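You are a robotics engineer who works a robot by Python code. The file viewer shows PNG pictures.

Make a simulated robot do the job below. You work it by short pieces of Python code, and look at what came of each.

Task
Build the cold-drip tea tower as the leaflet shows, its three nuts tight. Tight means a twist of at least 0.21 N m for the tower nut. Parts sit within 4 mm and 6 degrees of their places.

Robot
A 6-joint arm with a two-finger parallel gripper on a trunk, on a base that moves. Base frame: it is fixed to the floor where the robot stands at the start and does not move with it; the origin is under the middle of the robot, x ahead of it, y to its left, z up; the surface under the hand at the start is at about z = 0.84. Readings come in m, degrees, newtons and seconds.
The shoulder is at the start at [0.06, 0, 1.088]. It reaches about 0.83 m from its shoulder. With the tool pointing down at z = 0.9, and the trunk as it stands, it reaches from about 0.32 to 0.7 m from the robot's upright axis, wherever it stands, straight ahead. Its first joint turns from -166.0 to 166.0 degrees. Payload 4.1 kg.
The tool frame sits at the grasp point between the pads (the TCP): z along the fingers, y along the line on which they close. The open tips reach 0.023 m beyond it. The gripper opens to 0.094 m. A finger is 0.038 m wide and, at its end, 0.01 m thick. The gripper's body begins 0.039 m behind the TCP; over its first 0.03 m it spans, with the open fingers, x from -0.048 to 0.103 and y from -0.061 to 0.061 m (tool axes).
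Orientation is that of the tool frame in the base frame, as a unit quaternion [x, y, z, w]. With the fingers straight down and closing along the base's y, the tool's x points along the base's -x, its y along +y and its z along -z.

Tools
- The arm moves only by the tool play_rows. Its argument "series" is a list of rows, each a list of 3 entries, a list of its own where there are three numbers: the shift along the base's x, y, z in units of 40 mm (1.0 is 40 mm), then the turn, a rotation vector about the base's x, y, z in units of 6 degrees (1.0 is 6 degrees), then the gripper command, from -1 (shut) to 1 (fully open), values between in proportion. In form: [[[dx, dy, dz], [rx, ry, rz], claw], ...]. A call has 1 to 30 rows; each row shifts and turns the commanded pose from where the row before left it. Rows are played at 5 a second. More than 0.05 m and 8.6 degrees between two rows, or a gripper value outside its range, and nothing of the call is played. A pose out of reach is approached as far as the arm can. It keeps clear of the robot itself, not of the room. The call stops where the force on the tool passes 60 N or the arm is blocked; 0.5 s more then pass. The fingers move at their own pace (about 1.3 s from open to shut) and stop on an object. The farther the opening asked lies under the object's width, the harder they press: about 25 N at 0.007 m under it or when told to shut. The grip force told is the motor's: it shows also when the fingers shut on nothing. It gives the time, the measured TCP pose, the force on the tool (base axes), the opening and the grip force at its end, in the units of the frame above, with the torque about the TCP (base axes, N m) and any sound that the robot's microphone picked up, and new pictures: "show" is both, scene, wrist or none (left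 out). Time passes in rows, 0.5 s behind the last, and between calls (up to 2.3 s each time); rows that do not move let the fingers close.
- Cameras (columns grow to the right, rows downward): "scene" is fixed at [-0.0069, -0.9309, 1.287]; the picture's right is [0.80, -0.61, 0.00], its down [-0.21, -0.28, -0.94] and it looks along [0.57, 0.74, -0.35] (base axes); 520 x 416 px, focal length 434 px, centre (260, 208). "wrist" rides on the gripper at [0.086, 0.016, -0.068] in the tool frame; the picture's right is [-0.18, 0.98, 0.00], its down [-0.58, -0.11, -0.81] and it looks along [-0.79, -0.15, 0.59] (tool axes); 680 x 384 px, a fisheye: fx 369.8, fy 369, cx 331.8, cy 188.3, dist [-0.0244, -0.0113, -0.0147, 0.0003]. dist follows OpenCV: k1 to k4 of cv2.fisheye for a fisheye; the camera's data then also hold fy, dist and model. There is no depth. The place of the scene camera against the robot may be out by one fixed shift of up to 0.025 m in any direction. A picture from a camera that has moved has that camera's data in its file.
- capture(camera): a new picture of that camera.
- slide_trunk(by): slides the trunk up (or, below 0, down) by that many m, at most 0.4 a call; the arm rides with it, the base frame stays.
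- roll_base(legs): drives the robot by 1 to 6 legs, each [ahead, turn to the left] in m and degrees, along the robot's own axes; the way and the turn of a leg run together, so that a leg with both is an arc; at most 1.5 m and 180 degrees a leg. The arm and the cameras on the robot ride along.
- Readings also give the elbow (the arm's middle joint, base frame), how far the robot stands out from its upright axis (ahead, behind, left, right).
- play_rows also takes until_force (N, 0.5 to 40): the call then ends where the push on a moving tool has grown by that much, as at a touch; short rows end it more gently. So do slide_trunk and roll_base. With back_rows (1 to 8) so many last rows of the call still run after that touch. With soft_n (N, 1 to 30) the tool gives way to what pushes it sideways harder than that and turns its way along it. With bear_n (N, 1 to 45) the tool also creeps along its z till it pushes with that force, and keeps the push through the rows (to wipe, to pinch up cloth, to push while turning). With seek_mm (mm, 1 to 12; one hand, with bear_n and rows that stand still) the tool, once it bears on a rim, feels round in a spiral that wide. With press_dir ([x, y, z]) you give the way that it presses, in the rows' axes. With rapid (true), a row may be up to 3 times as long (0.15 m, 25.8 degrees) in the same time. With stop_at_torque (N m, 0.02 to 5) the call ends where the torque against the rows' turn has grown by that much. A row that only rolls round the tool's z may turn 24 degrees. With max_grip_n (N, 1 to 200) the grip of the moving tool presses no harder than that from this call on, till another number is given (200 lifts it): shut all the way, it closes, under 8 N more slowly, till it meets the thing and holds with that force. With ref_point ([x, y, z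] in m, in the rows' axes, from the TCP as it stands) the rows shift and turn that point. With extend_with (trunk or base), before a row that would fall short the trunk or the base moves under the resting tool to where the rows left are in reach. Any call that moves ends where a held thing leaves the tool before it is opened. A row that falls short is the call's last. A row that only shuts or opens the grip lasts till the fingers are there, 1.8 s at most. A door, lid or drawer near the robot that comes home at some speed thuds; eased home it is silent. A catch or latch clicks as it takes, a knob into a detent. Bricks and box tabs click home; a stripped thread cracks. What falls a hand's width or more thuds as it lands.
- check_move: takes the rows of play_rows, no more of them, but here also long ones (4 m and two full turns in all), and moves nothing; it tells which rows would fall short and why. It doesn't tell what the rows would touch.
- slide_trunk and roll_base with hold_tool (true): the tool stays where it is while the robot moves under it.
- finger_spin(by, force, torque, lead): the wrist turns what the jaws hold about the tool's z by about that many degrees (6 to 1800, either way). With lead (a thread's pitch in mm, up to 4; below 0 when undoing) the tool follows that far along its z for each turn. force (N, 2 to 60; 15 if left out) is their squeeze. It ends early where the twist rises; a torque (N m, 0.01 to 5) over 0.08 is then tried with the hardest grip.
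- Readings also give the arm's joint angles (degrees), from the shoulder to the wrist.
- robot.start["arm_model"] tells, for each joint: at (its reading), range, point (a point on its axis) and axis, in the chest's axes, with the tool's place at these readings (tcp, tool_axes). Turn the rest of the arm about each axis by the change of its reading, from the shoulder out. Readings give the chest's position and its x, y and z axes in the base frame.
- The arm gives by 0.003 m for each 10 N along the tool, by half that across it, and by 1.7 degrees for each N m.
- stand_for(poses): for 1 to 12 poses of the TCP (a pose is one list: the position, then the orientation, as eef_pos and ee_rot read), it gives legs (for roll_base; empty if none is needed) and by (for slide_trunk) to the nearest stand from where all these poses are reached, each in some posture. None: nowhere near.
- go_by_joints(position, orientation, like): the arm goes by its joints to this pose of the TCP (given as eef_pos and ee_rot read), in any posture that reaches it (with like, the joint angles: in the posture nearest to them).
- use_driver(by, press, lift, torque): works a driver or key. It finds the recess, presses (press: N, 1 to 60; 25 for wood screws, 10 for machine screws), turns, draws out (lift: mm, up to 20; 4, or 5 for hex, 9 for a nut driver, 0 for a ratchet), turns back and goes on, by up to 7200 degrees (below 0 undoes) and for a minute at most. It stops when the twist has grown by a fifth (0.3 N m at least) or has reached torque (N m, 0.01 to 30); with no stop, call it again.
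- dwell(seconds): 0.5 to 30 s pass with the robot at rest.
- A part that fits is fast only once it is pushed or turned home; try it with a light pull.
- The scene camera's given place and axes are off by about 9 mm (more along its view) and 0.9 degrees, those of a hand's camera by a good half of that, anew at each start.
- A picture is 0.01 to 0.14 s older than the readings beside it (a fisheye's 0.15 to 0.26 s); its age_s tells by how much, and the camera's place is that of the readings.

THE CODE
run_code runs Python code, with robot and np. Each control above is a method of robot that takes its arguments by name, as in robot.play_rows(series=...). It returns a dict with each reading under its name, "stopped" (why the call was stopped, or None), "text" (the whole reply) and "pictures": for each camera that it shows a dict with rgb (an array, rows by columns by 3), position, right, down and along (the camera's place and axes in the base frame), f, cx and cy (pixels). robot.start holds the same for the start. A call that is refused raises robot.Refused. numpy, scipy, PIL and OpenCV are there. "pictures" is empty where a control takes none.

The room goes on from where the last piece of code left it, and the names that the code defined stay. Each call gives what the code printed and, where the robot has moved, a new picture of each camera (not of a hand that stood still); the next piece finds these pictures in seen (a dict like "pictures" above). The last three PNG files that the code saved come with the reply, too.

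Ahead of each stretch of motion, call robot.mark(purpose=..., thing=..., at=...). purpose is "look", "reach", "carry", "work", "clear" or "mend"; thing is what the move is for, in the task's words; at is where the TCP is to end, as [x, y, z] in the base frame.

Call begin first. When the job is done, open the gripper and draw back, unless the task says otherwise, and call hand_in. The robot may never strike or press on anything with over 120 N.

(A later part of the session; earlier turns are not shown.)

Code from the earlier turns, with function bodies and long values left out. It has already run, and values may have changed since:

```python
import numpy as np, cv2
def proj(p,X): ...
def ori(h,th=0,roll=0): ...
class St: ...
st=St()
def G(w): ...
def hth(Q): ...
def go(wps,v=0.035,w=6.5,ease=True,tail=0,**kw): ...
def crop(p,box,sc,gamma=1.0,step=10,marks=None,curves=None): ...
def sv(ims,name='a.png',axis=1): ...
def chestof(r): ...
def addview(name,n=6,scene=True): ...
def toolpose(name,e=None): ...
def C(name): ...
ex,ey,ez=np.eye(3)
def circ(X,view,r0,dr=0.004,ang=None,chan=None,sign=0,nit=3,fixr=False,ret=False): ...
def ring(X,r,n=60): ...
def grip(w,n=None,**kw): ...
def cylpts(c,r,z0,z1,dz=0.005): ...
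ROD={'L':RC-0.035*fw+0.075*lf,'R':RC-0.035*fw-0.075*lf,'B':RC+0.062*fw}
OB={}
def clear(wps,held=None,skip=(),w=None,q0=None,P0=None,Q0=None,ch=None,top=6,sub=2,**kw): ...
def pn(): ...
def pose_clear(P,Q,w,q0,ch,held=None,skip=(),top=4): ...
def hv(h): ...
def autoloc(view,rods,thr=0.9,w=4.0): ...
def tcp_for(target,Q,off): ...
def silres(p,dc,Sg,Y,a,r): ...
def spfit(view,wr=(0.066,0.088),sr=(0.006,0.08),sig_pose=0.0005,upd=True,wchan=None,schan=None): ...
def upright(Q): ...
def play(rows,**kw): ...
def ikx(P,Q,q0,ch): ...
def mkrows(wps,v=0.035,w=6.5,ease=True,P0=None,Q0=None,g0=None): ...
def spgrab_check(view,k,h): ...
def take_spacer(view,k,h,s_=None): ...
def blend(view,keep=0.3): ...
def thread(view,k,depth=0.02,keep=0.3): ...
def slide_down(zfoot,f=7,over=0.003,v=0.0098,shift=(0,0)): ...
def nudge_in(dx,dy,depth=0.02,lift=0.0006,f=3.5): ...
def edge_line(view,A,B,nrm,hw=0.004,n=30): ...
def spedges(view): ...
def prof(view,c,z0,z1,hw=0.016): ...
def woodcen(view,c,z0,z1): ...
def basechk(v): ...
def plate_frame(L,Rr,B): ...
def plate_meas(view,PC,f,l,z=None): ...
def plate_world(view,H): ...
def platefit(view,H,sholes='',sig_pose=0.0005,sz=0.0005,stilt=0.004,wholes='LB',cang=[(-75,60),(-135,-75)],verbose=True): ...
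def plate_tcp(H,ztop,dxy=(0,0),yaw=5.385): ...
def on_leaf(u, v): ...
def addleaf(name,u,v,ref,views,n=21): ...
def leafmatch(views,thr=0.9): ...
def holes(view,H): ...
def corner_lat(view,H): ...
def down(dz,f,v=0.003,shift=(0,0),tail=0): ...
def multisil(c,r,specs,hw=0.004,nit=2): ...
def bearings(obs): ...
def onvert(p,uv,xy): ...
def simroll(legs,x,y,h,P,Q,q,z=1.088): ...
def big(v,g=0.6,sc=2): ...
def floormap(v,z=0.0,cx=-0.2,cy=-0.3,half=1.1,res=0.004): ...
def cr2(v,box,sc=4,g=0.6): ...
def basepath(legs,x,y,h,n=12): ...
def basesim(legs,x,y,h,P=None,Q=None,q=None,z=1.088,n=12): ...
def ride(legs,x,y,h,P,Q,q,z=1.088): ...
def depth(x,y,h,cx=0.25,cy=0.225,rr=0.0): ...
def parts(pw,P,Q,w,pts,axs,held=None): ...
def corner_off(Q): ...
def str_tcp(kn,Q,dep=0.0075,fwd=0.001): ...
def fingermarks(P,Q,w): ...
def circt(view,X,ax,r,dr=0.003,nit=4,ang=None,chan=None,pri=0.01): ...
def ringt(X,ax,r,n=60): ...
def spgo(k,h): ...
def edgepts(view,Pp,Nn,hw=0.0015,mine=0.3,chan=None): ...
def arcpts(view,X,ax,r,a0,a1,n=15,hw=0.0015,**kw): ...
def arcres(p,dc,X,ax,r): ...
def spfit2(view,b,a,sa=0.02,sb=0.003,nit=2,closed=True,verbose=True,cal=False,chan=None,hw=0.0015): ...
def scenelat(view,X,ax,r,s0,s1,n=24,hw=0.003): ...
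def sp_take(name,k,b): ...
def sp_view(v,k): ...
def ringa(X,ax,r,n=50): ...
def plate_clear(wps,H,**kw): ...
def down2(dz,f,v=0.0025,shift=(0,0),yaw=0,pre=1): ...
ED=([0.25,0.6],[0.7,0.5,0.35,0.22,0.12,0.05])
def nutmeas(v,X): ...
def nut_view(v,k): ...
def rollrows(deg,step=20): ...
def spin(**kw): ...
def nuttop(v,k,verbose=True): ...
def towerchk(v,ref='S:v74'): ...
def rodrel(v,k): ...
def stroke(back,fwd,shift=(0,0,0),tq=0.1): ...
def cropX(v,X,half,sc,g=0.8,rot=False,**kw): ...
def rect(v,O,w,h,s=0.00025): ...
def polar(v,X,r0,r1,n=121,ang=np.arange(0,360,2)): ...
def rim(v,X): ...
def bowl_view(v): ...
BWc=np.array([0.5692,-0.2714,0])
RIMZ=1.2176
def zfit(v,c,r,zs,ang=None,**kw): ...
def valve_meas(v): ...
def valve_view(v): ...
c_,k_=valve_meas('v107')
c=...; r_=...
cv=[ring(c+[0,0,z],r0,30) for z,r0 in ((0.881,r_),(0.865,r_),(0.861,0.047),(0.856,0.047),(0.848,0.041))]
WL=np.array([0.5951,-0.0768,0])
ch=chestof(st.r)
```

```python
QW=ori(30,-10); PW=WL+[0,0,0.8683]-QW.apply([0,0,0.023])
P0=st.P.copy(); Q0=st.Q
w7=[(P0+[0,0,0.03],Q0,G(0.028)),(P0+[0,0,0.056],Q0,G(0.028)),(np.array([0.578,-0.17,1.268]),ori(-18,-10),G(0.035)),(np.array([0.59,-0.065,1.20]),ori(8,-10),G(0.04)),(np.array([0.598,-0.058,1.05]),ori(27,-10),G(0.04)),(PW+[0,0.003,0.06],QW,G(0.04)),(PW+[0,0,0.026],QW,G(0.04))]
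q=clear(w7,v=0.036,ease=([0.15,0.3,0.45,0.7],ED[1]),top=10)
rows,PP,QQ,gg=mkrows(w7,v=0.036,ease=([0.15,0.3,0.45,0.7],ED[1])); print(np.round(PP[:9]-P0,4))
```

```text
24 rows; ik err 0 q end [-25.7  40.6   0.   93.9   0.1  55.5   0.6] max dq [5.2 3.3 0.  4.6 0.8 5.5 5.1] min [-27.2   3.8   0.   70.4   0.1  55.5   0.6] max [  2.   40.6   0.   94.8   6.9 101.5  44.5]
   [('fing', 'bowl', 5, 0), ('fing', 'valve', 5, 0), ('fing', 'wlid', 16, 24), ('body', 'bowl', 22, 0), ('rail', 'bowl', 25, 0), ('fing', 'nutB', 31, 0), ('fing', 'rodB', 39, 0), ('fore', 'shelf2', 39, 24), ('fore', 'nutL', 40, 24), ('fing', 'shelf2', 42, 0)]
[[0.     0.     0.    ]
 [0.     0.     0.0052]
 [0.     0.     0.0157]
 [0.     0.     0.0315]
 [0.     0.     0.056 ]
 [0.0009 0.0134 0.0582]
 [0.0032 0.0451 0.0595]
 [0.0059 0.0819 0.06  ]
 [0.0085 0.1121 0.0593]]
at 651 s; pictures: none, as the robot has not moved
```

```python
robot.mark(purpose='reach',thing='wooden lid',at=list(map(float,PW)))
r=go(w7,v=0.036,ease=([0.15,0.3,0.45,0.7],ED[1]),tail=2); pn()
addview('v108',n=8); autoloc('v108',[],w=2); P,Q=toolpose('v108')
a=circ(WL+[0,0,0.881],'v108',0.0107,0.003); print(a,Q.inv().apply(a[0]-P)*1000)
d=circ(WL+[0,0,0.863],'v108',0.045,0.004); print(d)
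towerchk('S:v108')
sv([crop(C('v108'),(190,0,480,200),4,0.8,20,curves=[ring(a[0],a[1],30),ring(d[0],d[1],60)]),cropX('S:v108',BWc+[0,0,1.17],35,11)],'b.png')
```

```text
t 656.0 stop None P [0.6004, -0.0752, 0.9173] err mm [ 1.8 -0.4  0.3] hth [30.02 -9.96  0.06] F [-0.3, 0.1, 0.0] M [0.01, -0.03, 0.0] w 0.0399 gf 0.1 q [-25.6, 40.7, 0.0, 93.6, 0.2, 55.8, 0.3] chest [0.1384, -0.3176, 1.088]
   > mean force: [0.18, -0.02, 0.17]
   > joints allow a turn about the tool's z of: [170.0, -170.0]
   > stops so far: 2
   now [ 0.6    -0.0752  0.917 ] [ 30.04 -10.03   0.08] d mm [ 1.5 -0.4  0. ]
v108 n 4 0 P [ 0.6003 -0.0747  0.9167] [ 30.06 -10.06   0.05] e [ 0.1  0.3 -0. ] [-0.04  0.01  0.02] sd [0.4 0.3 0.3] cost 2.1 vs cmd [ 1.7  0.1 -0.3]
   bias [ 0.2  0.2 -0.7]
(array([ 0.595, -0.077,  0.881]), np.float64(0.010801862500060332), 0.15, 90) [-0.6306  0.678  36.1142]
(array([ 0.5947, -0.077 ,  0.863 ]), np.float64(0.04492089464868706), 0.29, 60)
S:v108 px shifts [[-0.029999999329447746, -0.07999999821186066], [-0.11999999731779099, 0.05999999865889549], [-0.07999999821186066, 0.019999999552965164], None, [-0.10999999940395355, 0.07999999821186066]]
at 656 s; pictures: scene, wrist, b.png
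```

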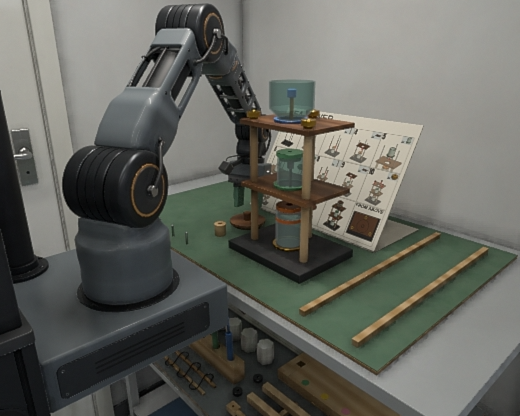

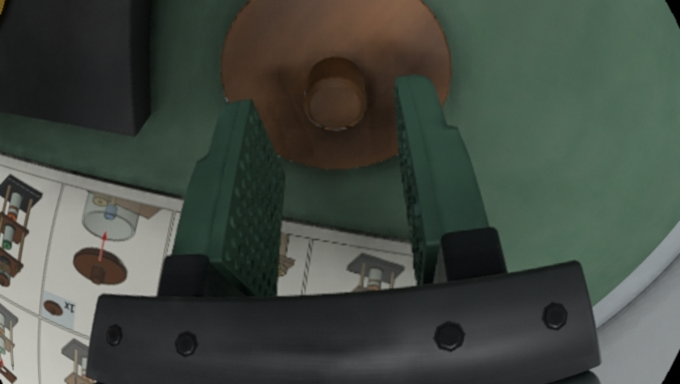

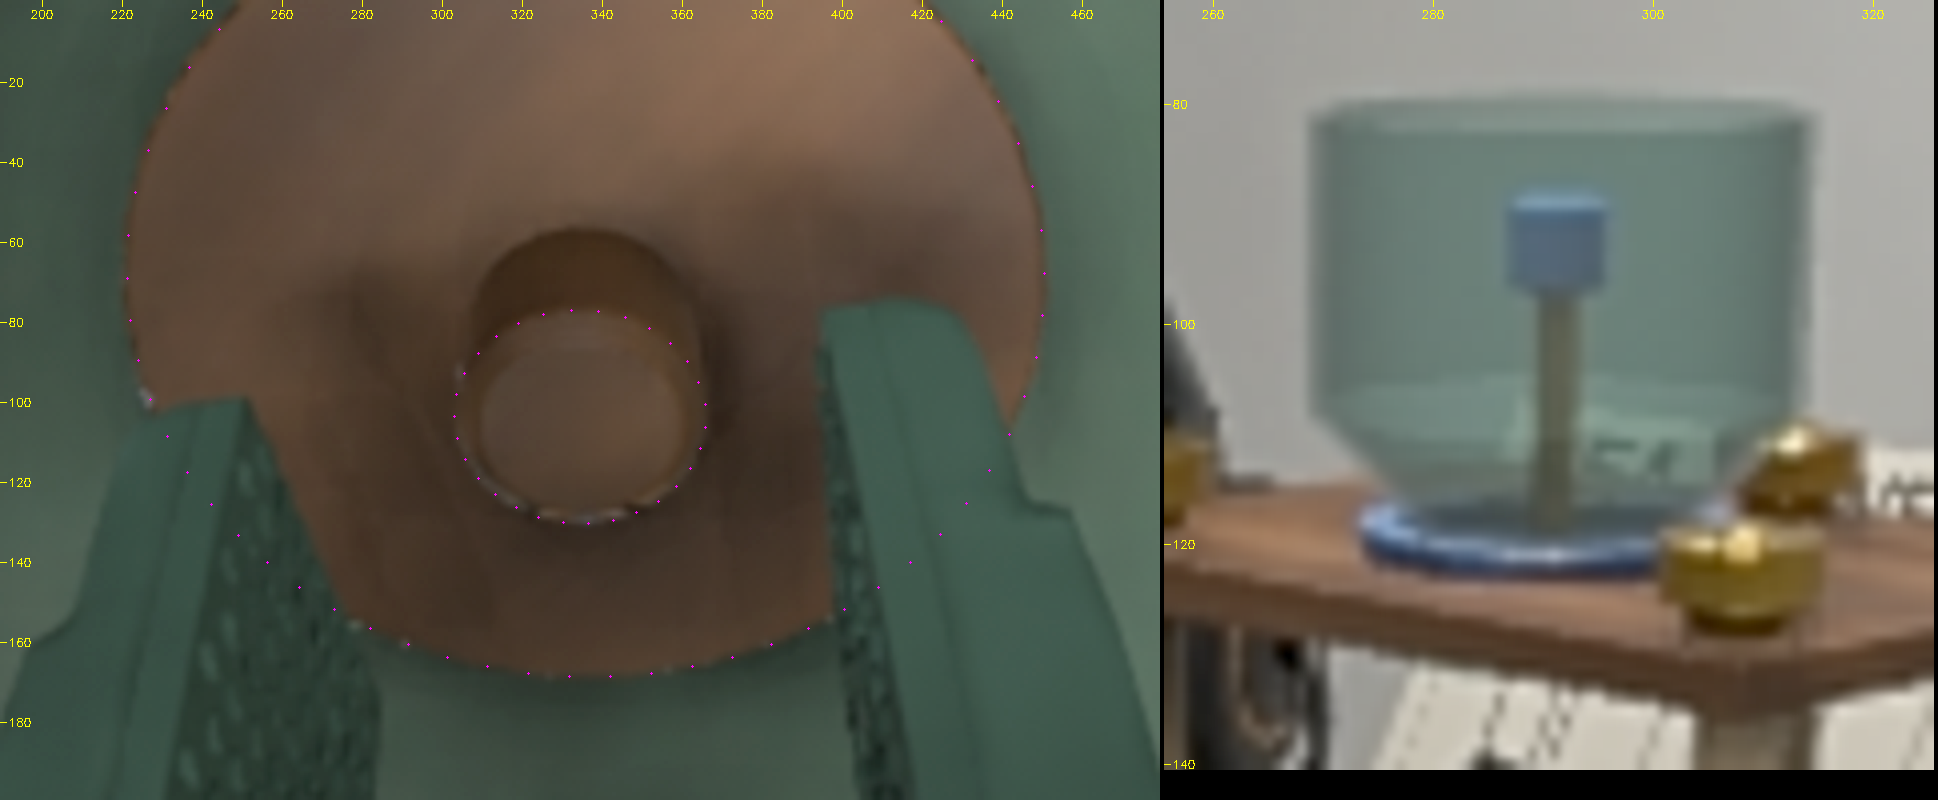

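```python
r=go([(st.P+[-0.0004,0.0001,-0.0262],)],v=0.008,ease=([0.5],[0.6,0.3]),until_force=4); pn()
if not r['stopped']:
    r=grip(0,25)
    addview('g_wlid',n=8); autoloc('g_wlid',[],w=0); P,Q=toolpose('g_wlid')
    def lid_meas(v,X):
        P,Q=toolpose(v); hd=hth(Q)[0]
        d=circ(X,v,0.045,0.002,ang=[(hd+85,hd+150),(hd+210,hd+275),(hd-12,hd+12)]); print(v,'disc',d,Q.inv().apply(d[0]-P)*1000); return d[0]
    X=lid_meas('g_wlid',WL+[0,0,0.863])
    sv([crop(C('g_wlid'),(170,0,500,230),4,0.8,20,curves=[ring(X,0.045,60),ring(X+[0,0,0.018],0.0108,30)])],'b.png')
```

```text
t 657.6 stop None P [0.5982, -0.0746, 0.8919] err mm [0.  0.1 1.1] hth [30.02 -9.96  0.06] F [-0.9, -0.1, -0.3] M [0.0, 0.01, -0.03] w 0.0399 gf 0.0 q [-25.8, 43.5, 0.0, 93.8, 0.3, 52.7, 0.4] chest [0.1384, -0.3176, 1.088]
   > joints allow a turn about the tool's z of: [170.0, -170.0]
   > stops so far: 2
   now [ 0.5982 -0.0742  0.8917] [30.05 -9.98  0.1 ] d mm [0.  0.6 0.9]
t 658.3 stop None P [0.5982, -0.0744, 0.8918] err mm [0.  0.3 1. ] hth [30.02 -9.96  0.06] F [0.4, -0.1, 0.3] M [0.02, -0.01, 0.02] w 0.0207 gf 25.8 q [-25.8, 43.5, 0.0, 93.8, 0.3, 52.8, 0.4] chest [0.1384, -0.3176, 1.088]
   > mean force: [-0.1, 0.1, -0.11]
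   > joints allow a turn about the tool's z of: [170.0, -170.0]
   > stops so far: 2
g_wlid n 1 0 P [ 0.5984 -0.0743  0.8913] [ 30.04 -10.03   0.11] e [-0.1 -0.2 -0.1] [ 0.01  0.   -0.01] sd [0.5 0.4 0.3] cost 0.1 vs cmd [0.2 0.4 0.6]
g_wlid disc (array([ 0.5943, -0.0764,  0.863 ]), np.float64(0.045147208944723335), 0.18, 50) [-0.3862  0.1608 28.6907]
at 658 s; pictures: scene, wrist, b.png
```

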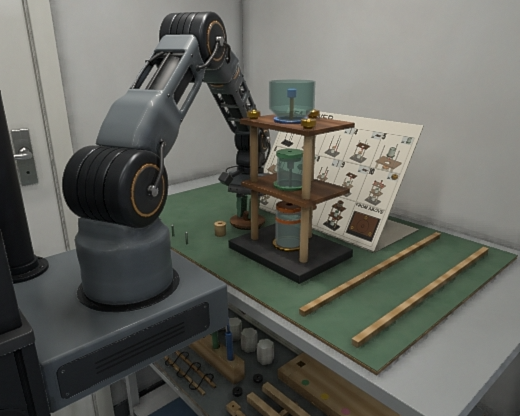

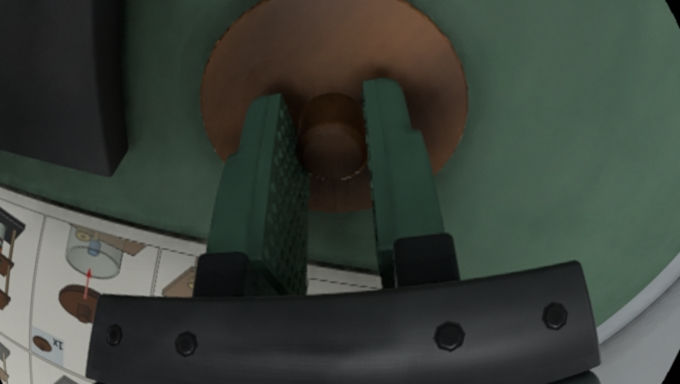

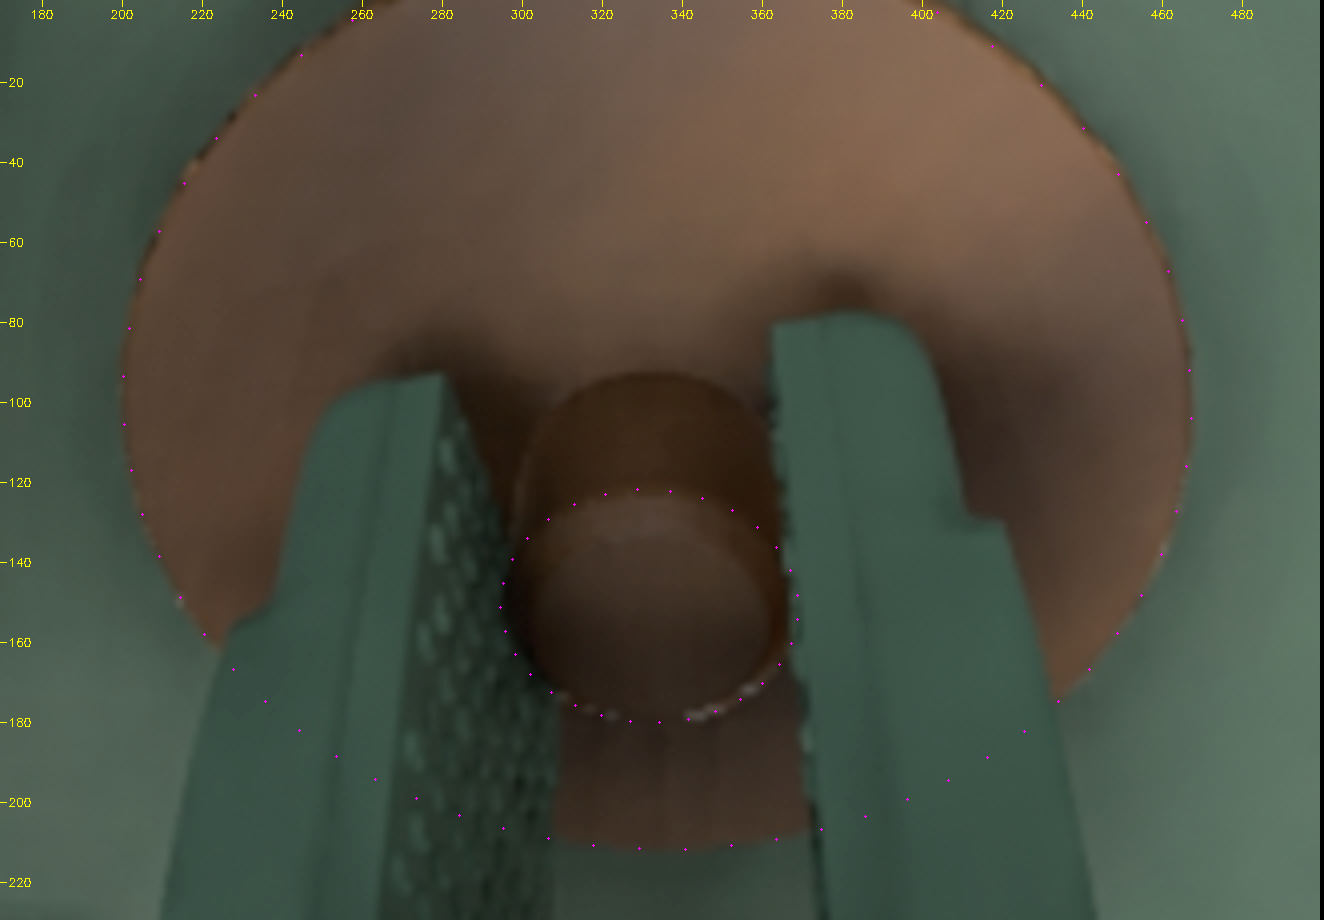

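```python
P,Q=toolpose('g_wlid'); HL=Q.inv().apply(X-P); AXL=Q.inv().apply(ez); HP=HL-AXL*0.015; print(HL*1000,HP*1000)
OB.pop('wlid',None); BWc=np.array([0.5693,-0.2714,0])
QH=ori(-41,-10.05); PH=tcp_for(np.r_[BWc[:2],RIMZ+0.004],QH,HP); print(PH)
w8=[(st.P+[0,0.003,0.06],st.Q),(np.array([0.596,-0.06,1.12]),ori(22,-10)),(np.array([0.587,-0.095,1.262]),ori(0,-10)),(np.array([0.578,-0.19,1.295]),ori(-25,-10)),(PH+[0,0.006,0.024],ori(-40,-10.05)),(PH+[0,0,0.01],QH),(PH,QH)]
q=clear(w8,v=0.036,w=0.021,ease=([0.2,0.45,0.75],ED[1]),top=10,held=((HL+HP)/2,AXL,0.045,0.0075))
```

```text
[-0.3862  0.1608 28.6907] [-2.9991  0.1333 43.4614]
[ 0.5727 -0.2745  1.2649]
23 rows; ik err 0 q end [ 2.4  4.8  0.  84.   7.  98.4 44.1] max dq [5.3 3.5 0.  4.7 0.8 6.1 4.9] min [-26.9   4.8   0.   64.8   0.1  52.5   0.6] max [  2.4  43.7   0.   93.9   7.  105.8  44.5]
   [('held', 'bowl', 4, 23), ('held', 'valve', 20, 23), ('fing', 'bowl', 23, 23), ('held', 'holder', 33, 0), ('fore', 'shelf2', 34, 0), ('fore', 'nutL', 34, 0), ('held', 'base', 37, 1), ('fing', 'valve', 40, 23), ('fore', 'rodL', 44, 0), ('fore', 'spL2', 50, 0)]
at 658 s; pictures: none, as the robot has not moved
```

```python
robot.mark(purpose='carry',thing='wooden lid',at=list(map(float,PH-[0,0,0.011])))
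r=go(w8,v=0.036,ease=([0.2,0.45,0.75],ED[1]),tail=2); pn()
def lid_view(v):
    addview(v,n=10); autoloc(v,[],w=2); P,Q=toolpose(v); t=P+Q.apply(HP); print('plug',t,'off',np.round((t-BWc)[:2]*1000,2))
    X=lid_meas(v,P+Q.apply(HL))
    print('scene disc',scenelat(v,np.r_[X[:2],0],ez,0.045,X[2]-0.005,X[2]-0.002,hw=0.004),'bowl',scenelat(v,BWc,ez,0.045,1.195,1.213,hw=0.004))
    u,w_=np.round(proj(C('S:'+v),t)).astype(int)
    sv([crop(C(v),(150,0,520,230),3,0.8,20,curves=[ring(X,0.045,60),ring(np.r_[ROD['R'][:2],1.1565],0.0132,20),ring(np.r_[ROD['B'][:2],1.1565],0.0132,20)]),crop(C('S:'+v),(u-30,w_-18,u+30,w_+14),13,0.8,10)],'b.png'); return t
t=lid_view('v109')
```

```text
t 663.4 stop None P [0.5739, -0.2744, 1.2666] err mm [1.2 0.1 1.7] hth [-40.87 -10.05   0.05] F [1.0, 0.6, -0.9] M [-0.03, -0.02, 0.01] w 0.0208 gf 24.6 q [2.4, 4.8, 0.0, 83.9, 7.1, 98.6, 44.0] chest [0.1384, -0.3176, 1.088]
   > mean force: [0.28, 0.33, -0.45]
   > joints allow a turn about the tool's z of: [120.0, -210.0]
   > stops so far: 2
   now [ 0.573  -0.2743  1.2655] [-40.88 -10.11   0.07] d mm [0.3 0.2 0.5]
v109 n 19 0 P [ 0.5733 -0.2742  1.2654] [-40.88 -10.1    0.1 ] e [ 0.1  0.1 -0. ] [ 0.01 -0.03  0.01] sd [0.3 0.4 0.3] cost 3.3 vs cmd [0.6 0.3 0.5]
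   bias [ 0.2  0.2 -0.7]
plug [ 0.5699 -0.271   1.2221] off [0.63 0.37]
v109 disc (array([ 0.5697, -0.2709,  1.2371]), np.float64(0.04516339297665288), 0.23, 49) [-0.1092  0.1049 28.74  ]
scene disc (-1.24, 0.35) bowl (0.14, -1.4)
at 663 s; pictures: scene, wrist, b.png
```

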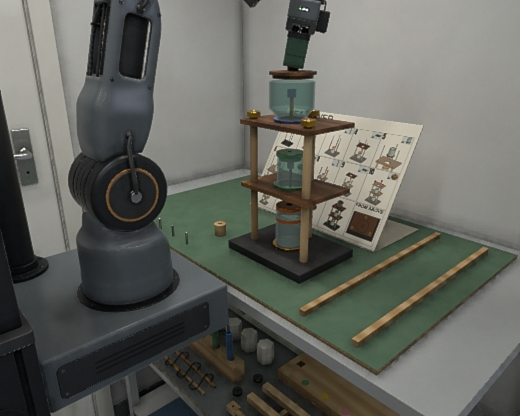

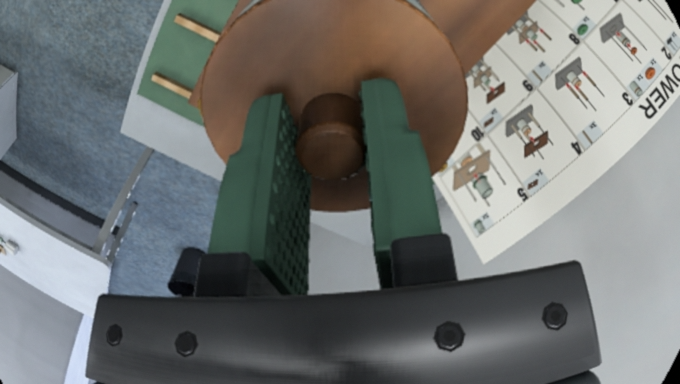

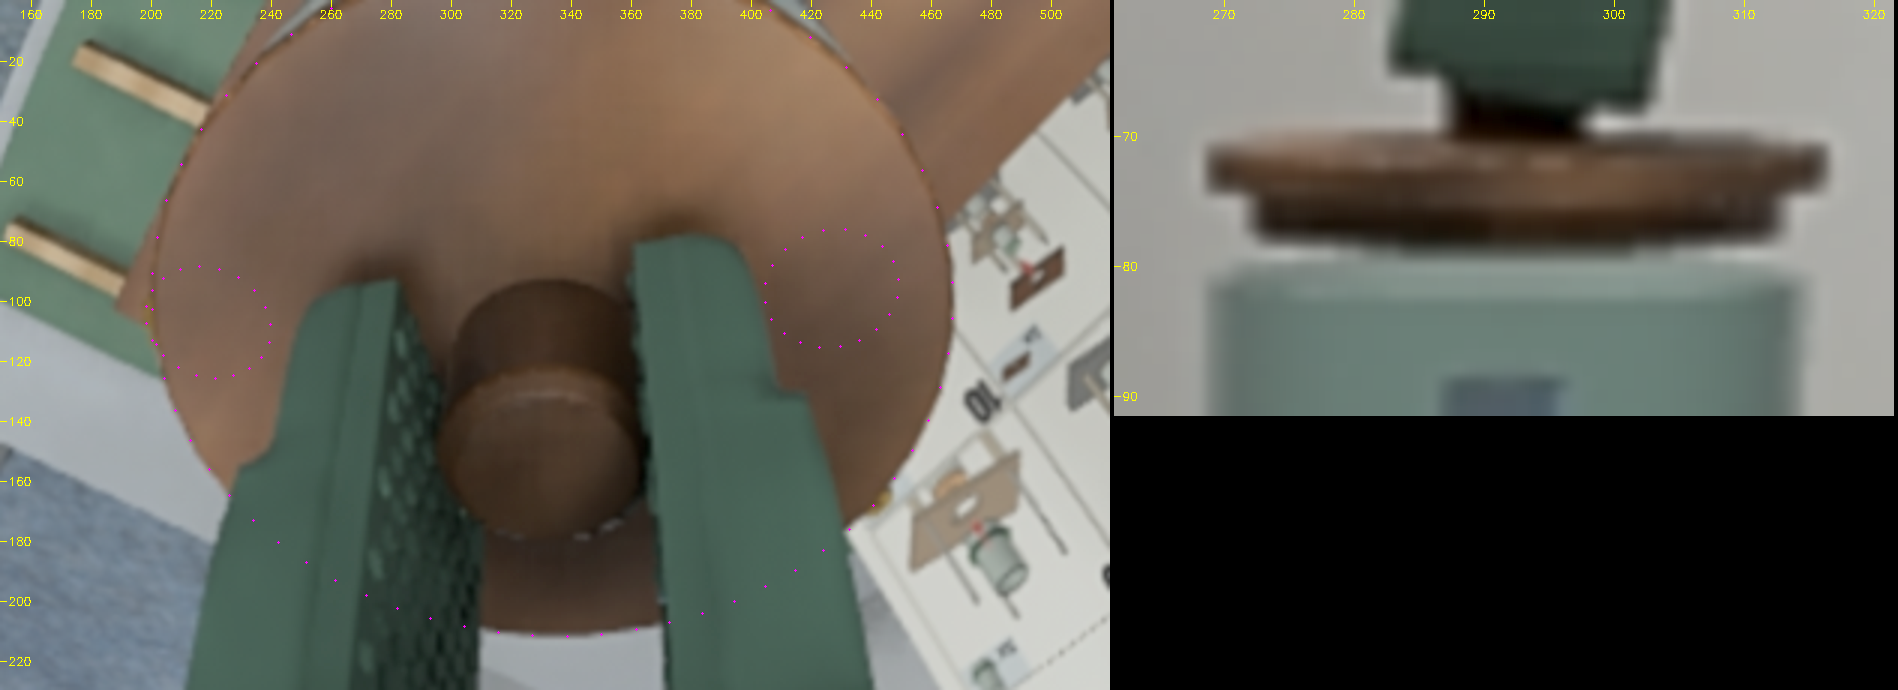

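```python
r=down(0.0155,3,v=0.0025,shift=(-0.0009,0.0))
t=lid_view('v110')
```

```text
t 664.9 stop stopped in row 5: the force on the tool changed by as much as was asked; the commanded pose now lies on the row's line, as far along as the tool got P [0.5728, -0.2758, 1.2604] err mm [ 1.  -1.3 11. ] hth [-40.87 -10.05   0.05] F [-0.4, -0.1, 0.4] M [0.03, -0.02, 0.01] w 0.0208 gf 24.6 q [2.4, 4.6, 0.0, 85.1, 7.1, 97.6, 43.8] chest [0.1384, -0.3176, 1.088]
   > joints allow a turn about the tool's z of: [120.0, -210.0]
   > stops so far: 2
   > stopped in row 5: the force on the tool changed by as much as was asked; the commanded pose now lies on the row's line, as far along as the tool got
   now [ 0.5725 -0.2746  1.2597] [-40.85 -10.11   0.08] d mm [ 0.7 -0.1  0. ]
v110 n 19 0 P [ 0.5728 -0.2746  1.2597] [-40.85 -10.08   0.11] e [ 0.2 -0.1  0.1] [-0.   -0.04 -0.01] sd [0.3 0.4 0.3] cost 3.0 vs cmd [ 1.  -0.1  0. ]
   bias [ 0.2  0.2 -0.7]
plug [ 0.5694 -0.2714  1.2164] off [ 0.11 -0.03]
v110 disc (array([ 0.5693, -0.2715,  1.2314]), np.float64(0.045231093024283714), 0.14, 49) [-0.2838  0.0313 28.7087]
scene disc (-1.23, 0.37) bowl (0.13, -1.4)
at 665 s; pictures: scene, wrist, b.png
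```

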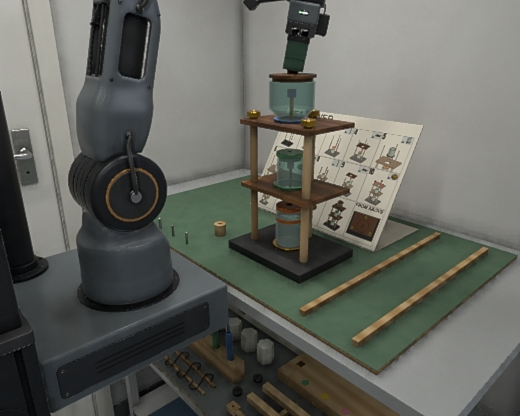

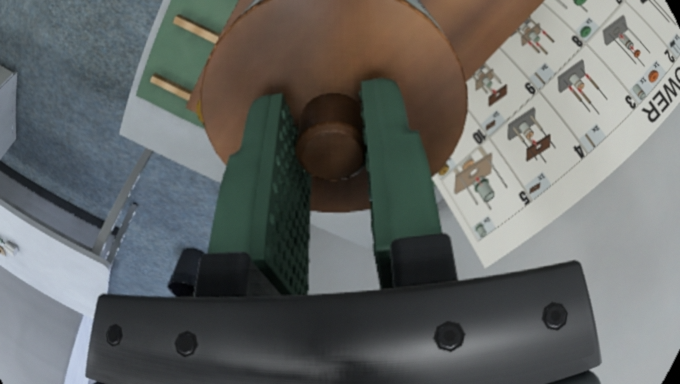

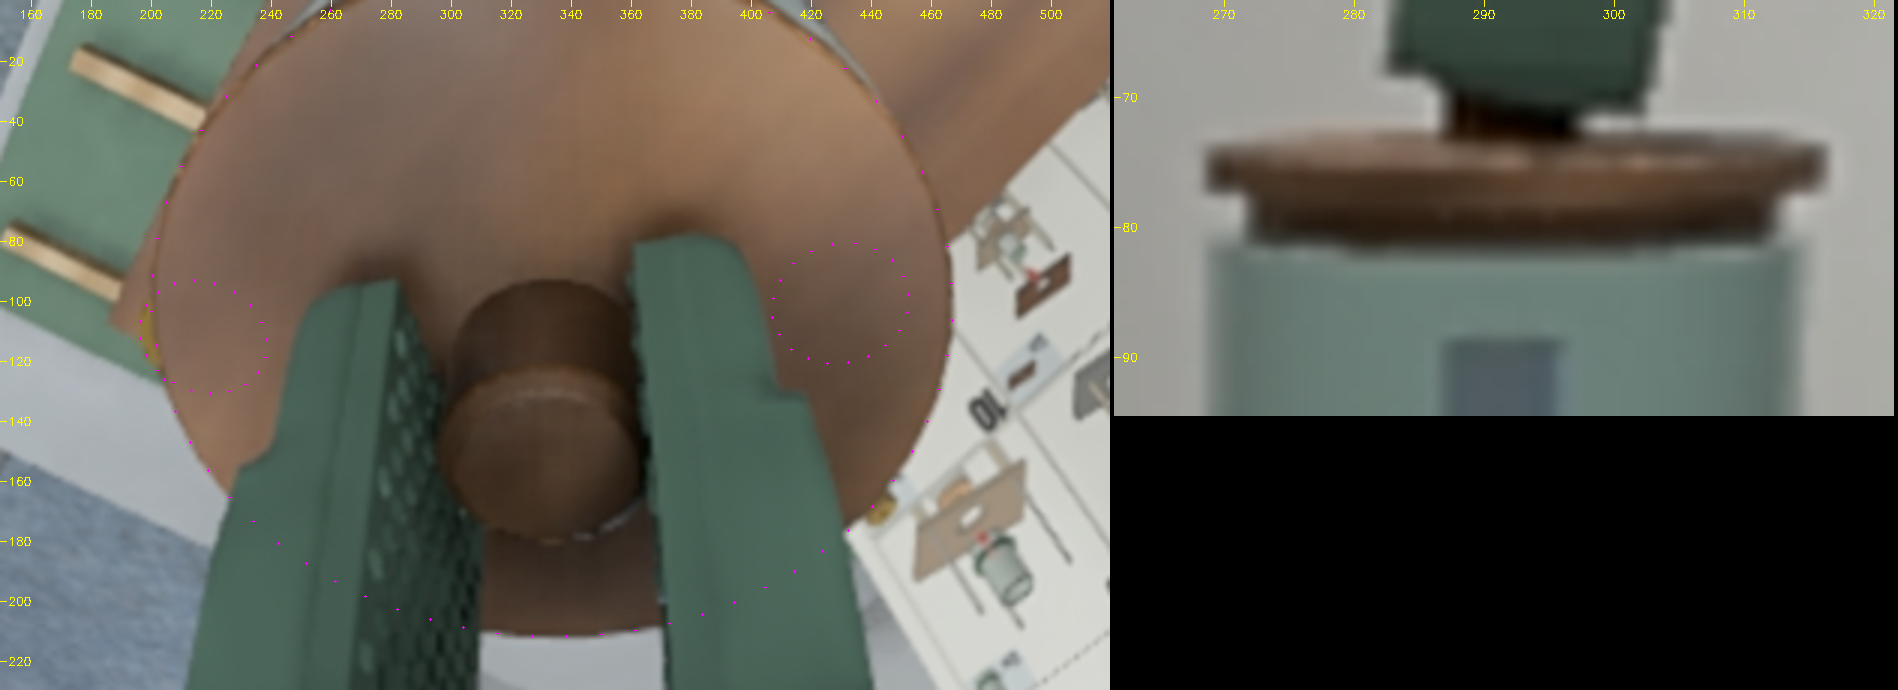

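```python
np.set_printoptions(linewidth=200)
I=C('S:v110')['f32']
for y in (74,75,76,78,79,80,83,85,88,92):
    print(y,np.round(I[y,266:276,0]).astype(int),np.round(I[y,309:319,0]).astype(int))
S=C('S:v110')
for z in (1.229,1.221,1.21): print(z,proj(S,np.r_[BWc[:2],z]))
cv=[ring(np.r_[BWc[:2],RIMZ],0.045,180),ring(np.r_[BWc[:2],RIMZ],0.042,90)]
sv([crop(C('v110'),(215,0,285,50),11,0.8,10,curves=cv),crop(C('v110'),(385,0,455,50),11,0.8,10,curves=cv)],'a.png')
c=np.array([0.5951,-0.0768,0]); cv=[ring(c+[0,0,0.848],0.0412,90),ring(c+[0,0,0.856],0.046,90)]
sv([cropX('v12',c+[0,0,0.855],70,7,g=0.5,rot=True,curves=cv),cropX('v4',c+[0,0,0.855],55,7,g=0.5,rot=True,curves=cv)],'b.png')
```

```text
74 [143 145 138 106  93  96  97  97 104 109] [ 76  78  78  81  88  87  79 100 162 160]
75 [144 147 139  74  54  64  65  70  81  83] [ 74  78  71  69  62  59  55  89 165 162]
76 [144 147 140  66  41  47  51  53  55  55] [ 60  60  59  58  53  55  58  96 165 162]
78 [143 146 149 150 145 148  72  42  42  43] [ 38  37  42  56 115 172 168 163 161 158]
79 [144 144 146 148 152 157  75  36  36  32] [ 31  31  32  59 126 168 164 160 158 158]
80 [143 144 144 141 141 134  65  36  35  27] [ 30  31  33  60 117 154 157 158 158 158]
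83 [142 144 139 106  86  78  79  82  82  85] [ 85  82  79  76  78 104 134 157 156 156]
85 [142 144 140 106  86  78  77  78  80  81] [ 79  77  75  73  79 107 141 157 156 156]
88 [140 142 138 106  86  77  77  79  80  82] [ 78  76  74  74  84 108 148 156 156 155]
92 [141 142 138 105  87  77  77  78  80  81] [ 78  76  74  75  86 110 149 155 154 154]
1.229 [291.7099  74.3684]
1.221 [291.6253  78.7253]
1.21 [291.51    84.6683]
at 665 s; pictures: a.png, b.png
```

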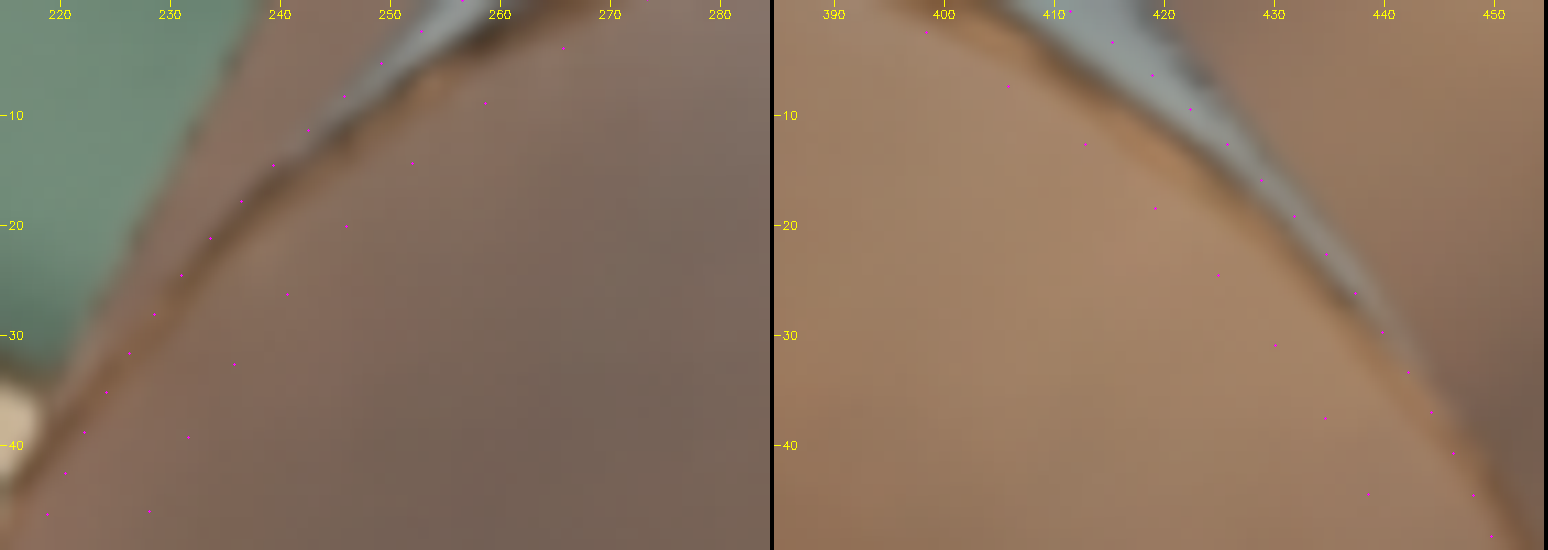

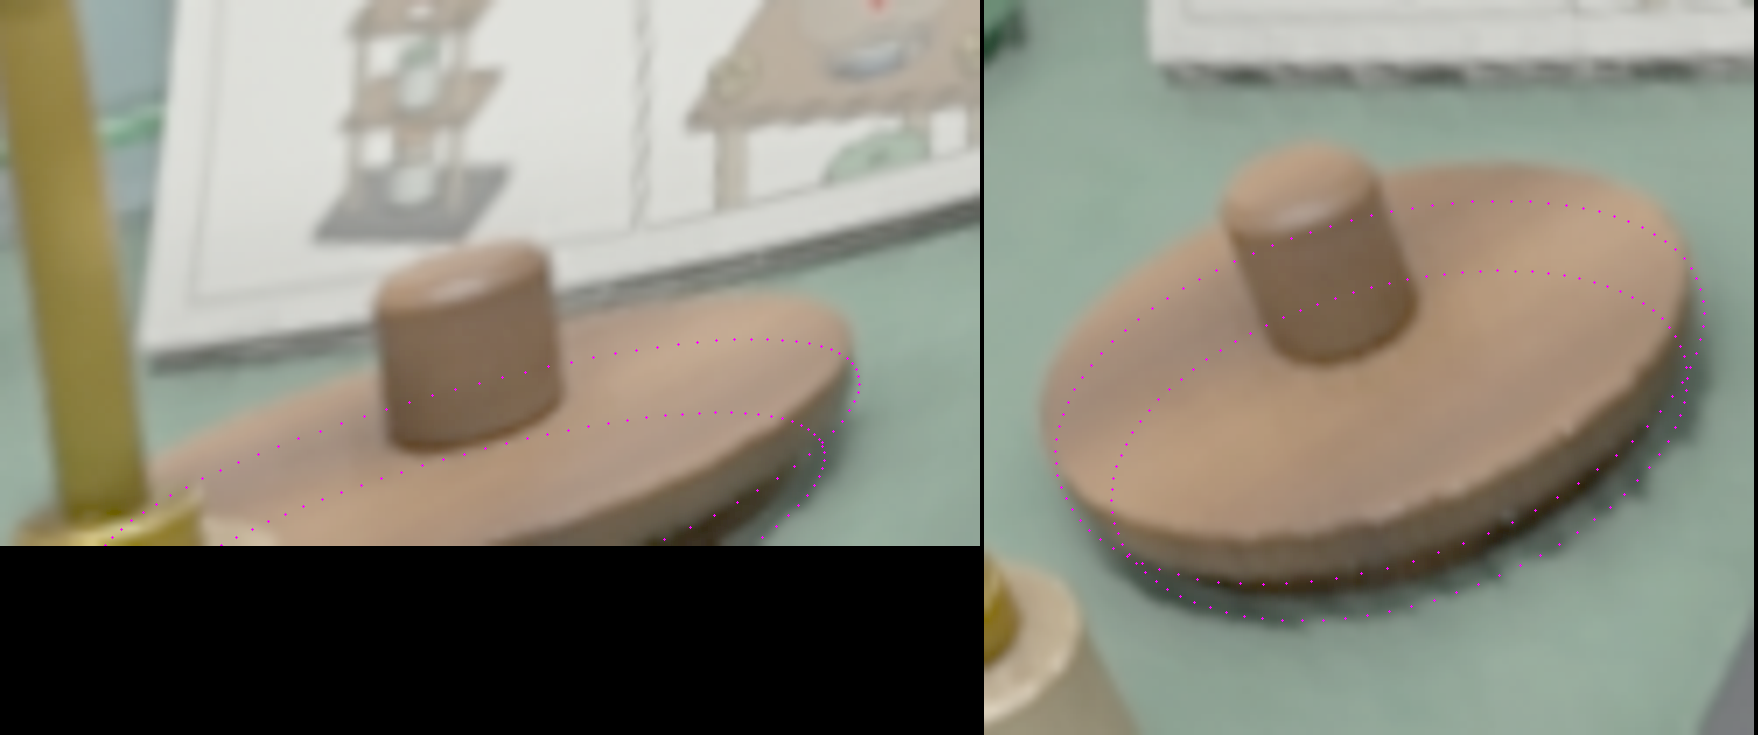

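```python
def silcurve(v,c,r,z0,z1,n=12):
    o=C(v)['position']; d=(c-o)*[1,1,0]; D=np.linalg.norm(d); d/=D; nr=np.cross(ez,d); a=np.arcsin(r/D); out=[]
    for sg in (1,-1):
        T=c*[1,1,0]+r*(sg*np.cos(a)*nr-np.sin(a)*d); out.append(np.array([T+[0,0,z] for z in np.linspace(z0,z1,n)]))
    return out
ims=[]
for v in ('v110','v109'):
    cv=silcurve(v,BWc,0.045,1.19,RIMZ,24)+[ring(np.r_[BWc[:2],RIMZ],0.045,90)]
    ims.append(np.concatenate([crop(C(v),(225,0,285,36),12,0.8,10,curves=cv),crop(C(v),(395,0,455,36),12,0.8,10,curves=cv)],1))
sv(ims,'a.png',axis=0)
v='v106'; cv=silcurve(v,BWc,0.045,1.17,RIMZ,40)+[ring(np.r_[BWc[:2],RIMZ],0.045,90)]
sv([crop(C(v),(185,0,285,90),7,0.8,10,curves=cv),crop(C(v),(390,0,490,90),7,0.8,10,curves=cv)],'b.png')
print(robot.dwell.__doc__ if hasattr(robot.dwell,'__doc__') else '')
```

```text
None
at 665 s; pictures: a.png, b.png
```

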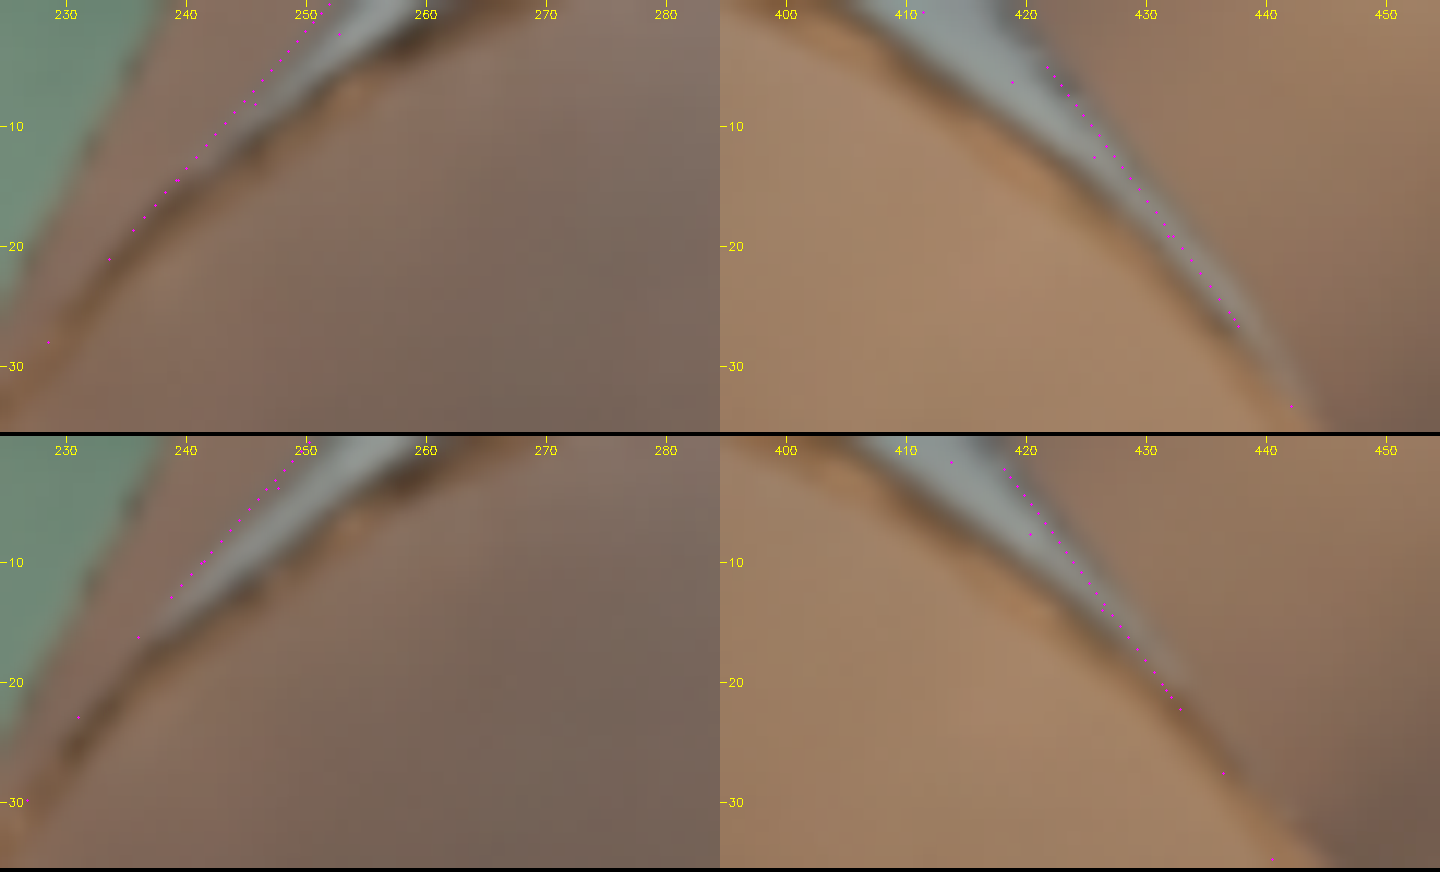

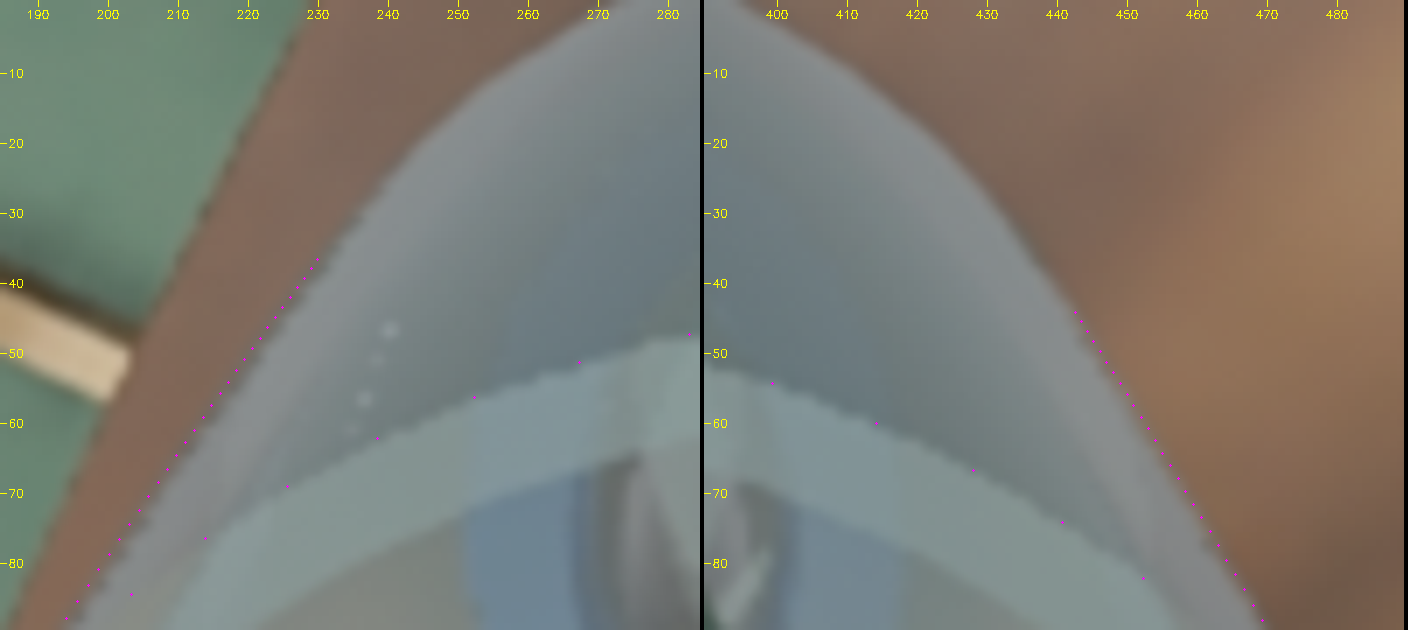

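```python
r=down2(0.0105,3,v=0.002,shift=(-0.0005,0.0010))
t=lid_view('v111')
```

```text
t 666.9 stop stopped in row 7: the force on the tool changed by as much as was asked; the commanded pose now lies on the row's line, as far along as the tool got P [0.5726, -0.2737, 1.2532] err mm [ 1.3 -0.2  4. ] hth [-40.88  -9.95   0.09] F [-0.3, 0.7, 1.3] M [0.02, -0.03, -0.01] w 0.0208 gf 24.7 q [2.2, 4.3, 0.0, 86.6, 7.1, 96.3, 43.9] chest [0.1384, -0.3176, 1.0879]
   > joints allow a turn about the tool's z of: [120.0, -210.0]
   > stops so far: 2
   > stopped in row 7: the force on the tool changed by as much as was asked; the commanded pose now lies on the row's line, as far along as the tool got
   now [ 0.5719 -0.2731  1.2527] [-40.88 -10.02   0.13] d mm [0.6 0.4 0. ]
v111 n 19 0 P [ 0.5719 -0.2726  1.2528] [-40.87 -10.08   0.18] e [-0.2  0.5 -0.1] [0.07 0.   0.  ] sd [0.3 0.4 0.3] cost 3.5 vs cmd [0.5 1.  0. ]
   bias [ 0.2  0.2 -0.7]
plug [ 0.5685 -0.2693  1.2094] off [-0.79  2.07]
v111 disc (array([ 0.5684, -0.2694,  1.2244]), np.float64(0.045140751042179884), 0.19, 50) [-0.3454  0.0297 28.6976]
scene disc (-1.15, 0.46) bowl (0.15, -1.4)
at 667 s; pictures: scene, wrist, b.png
```

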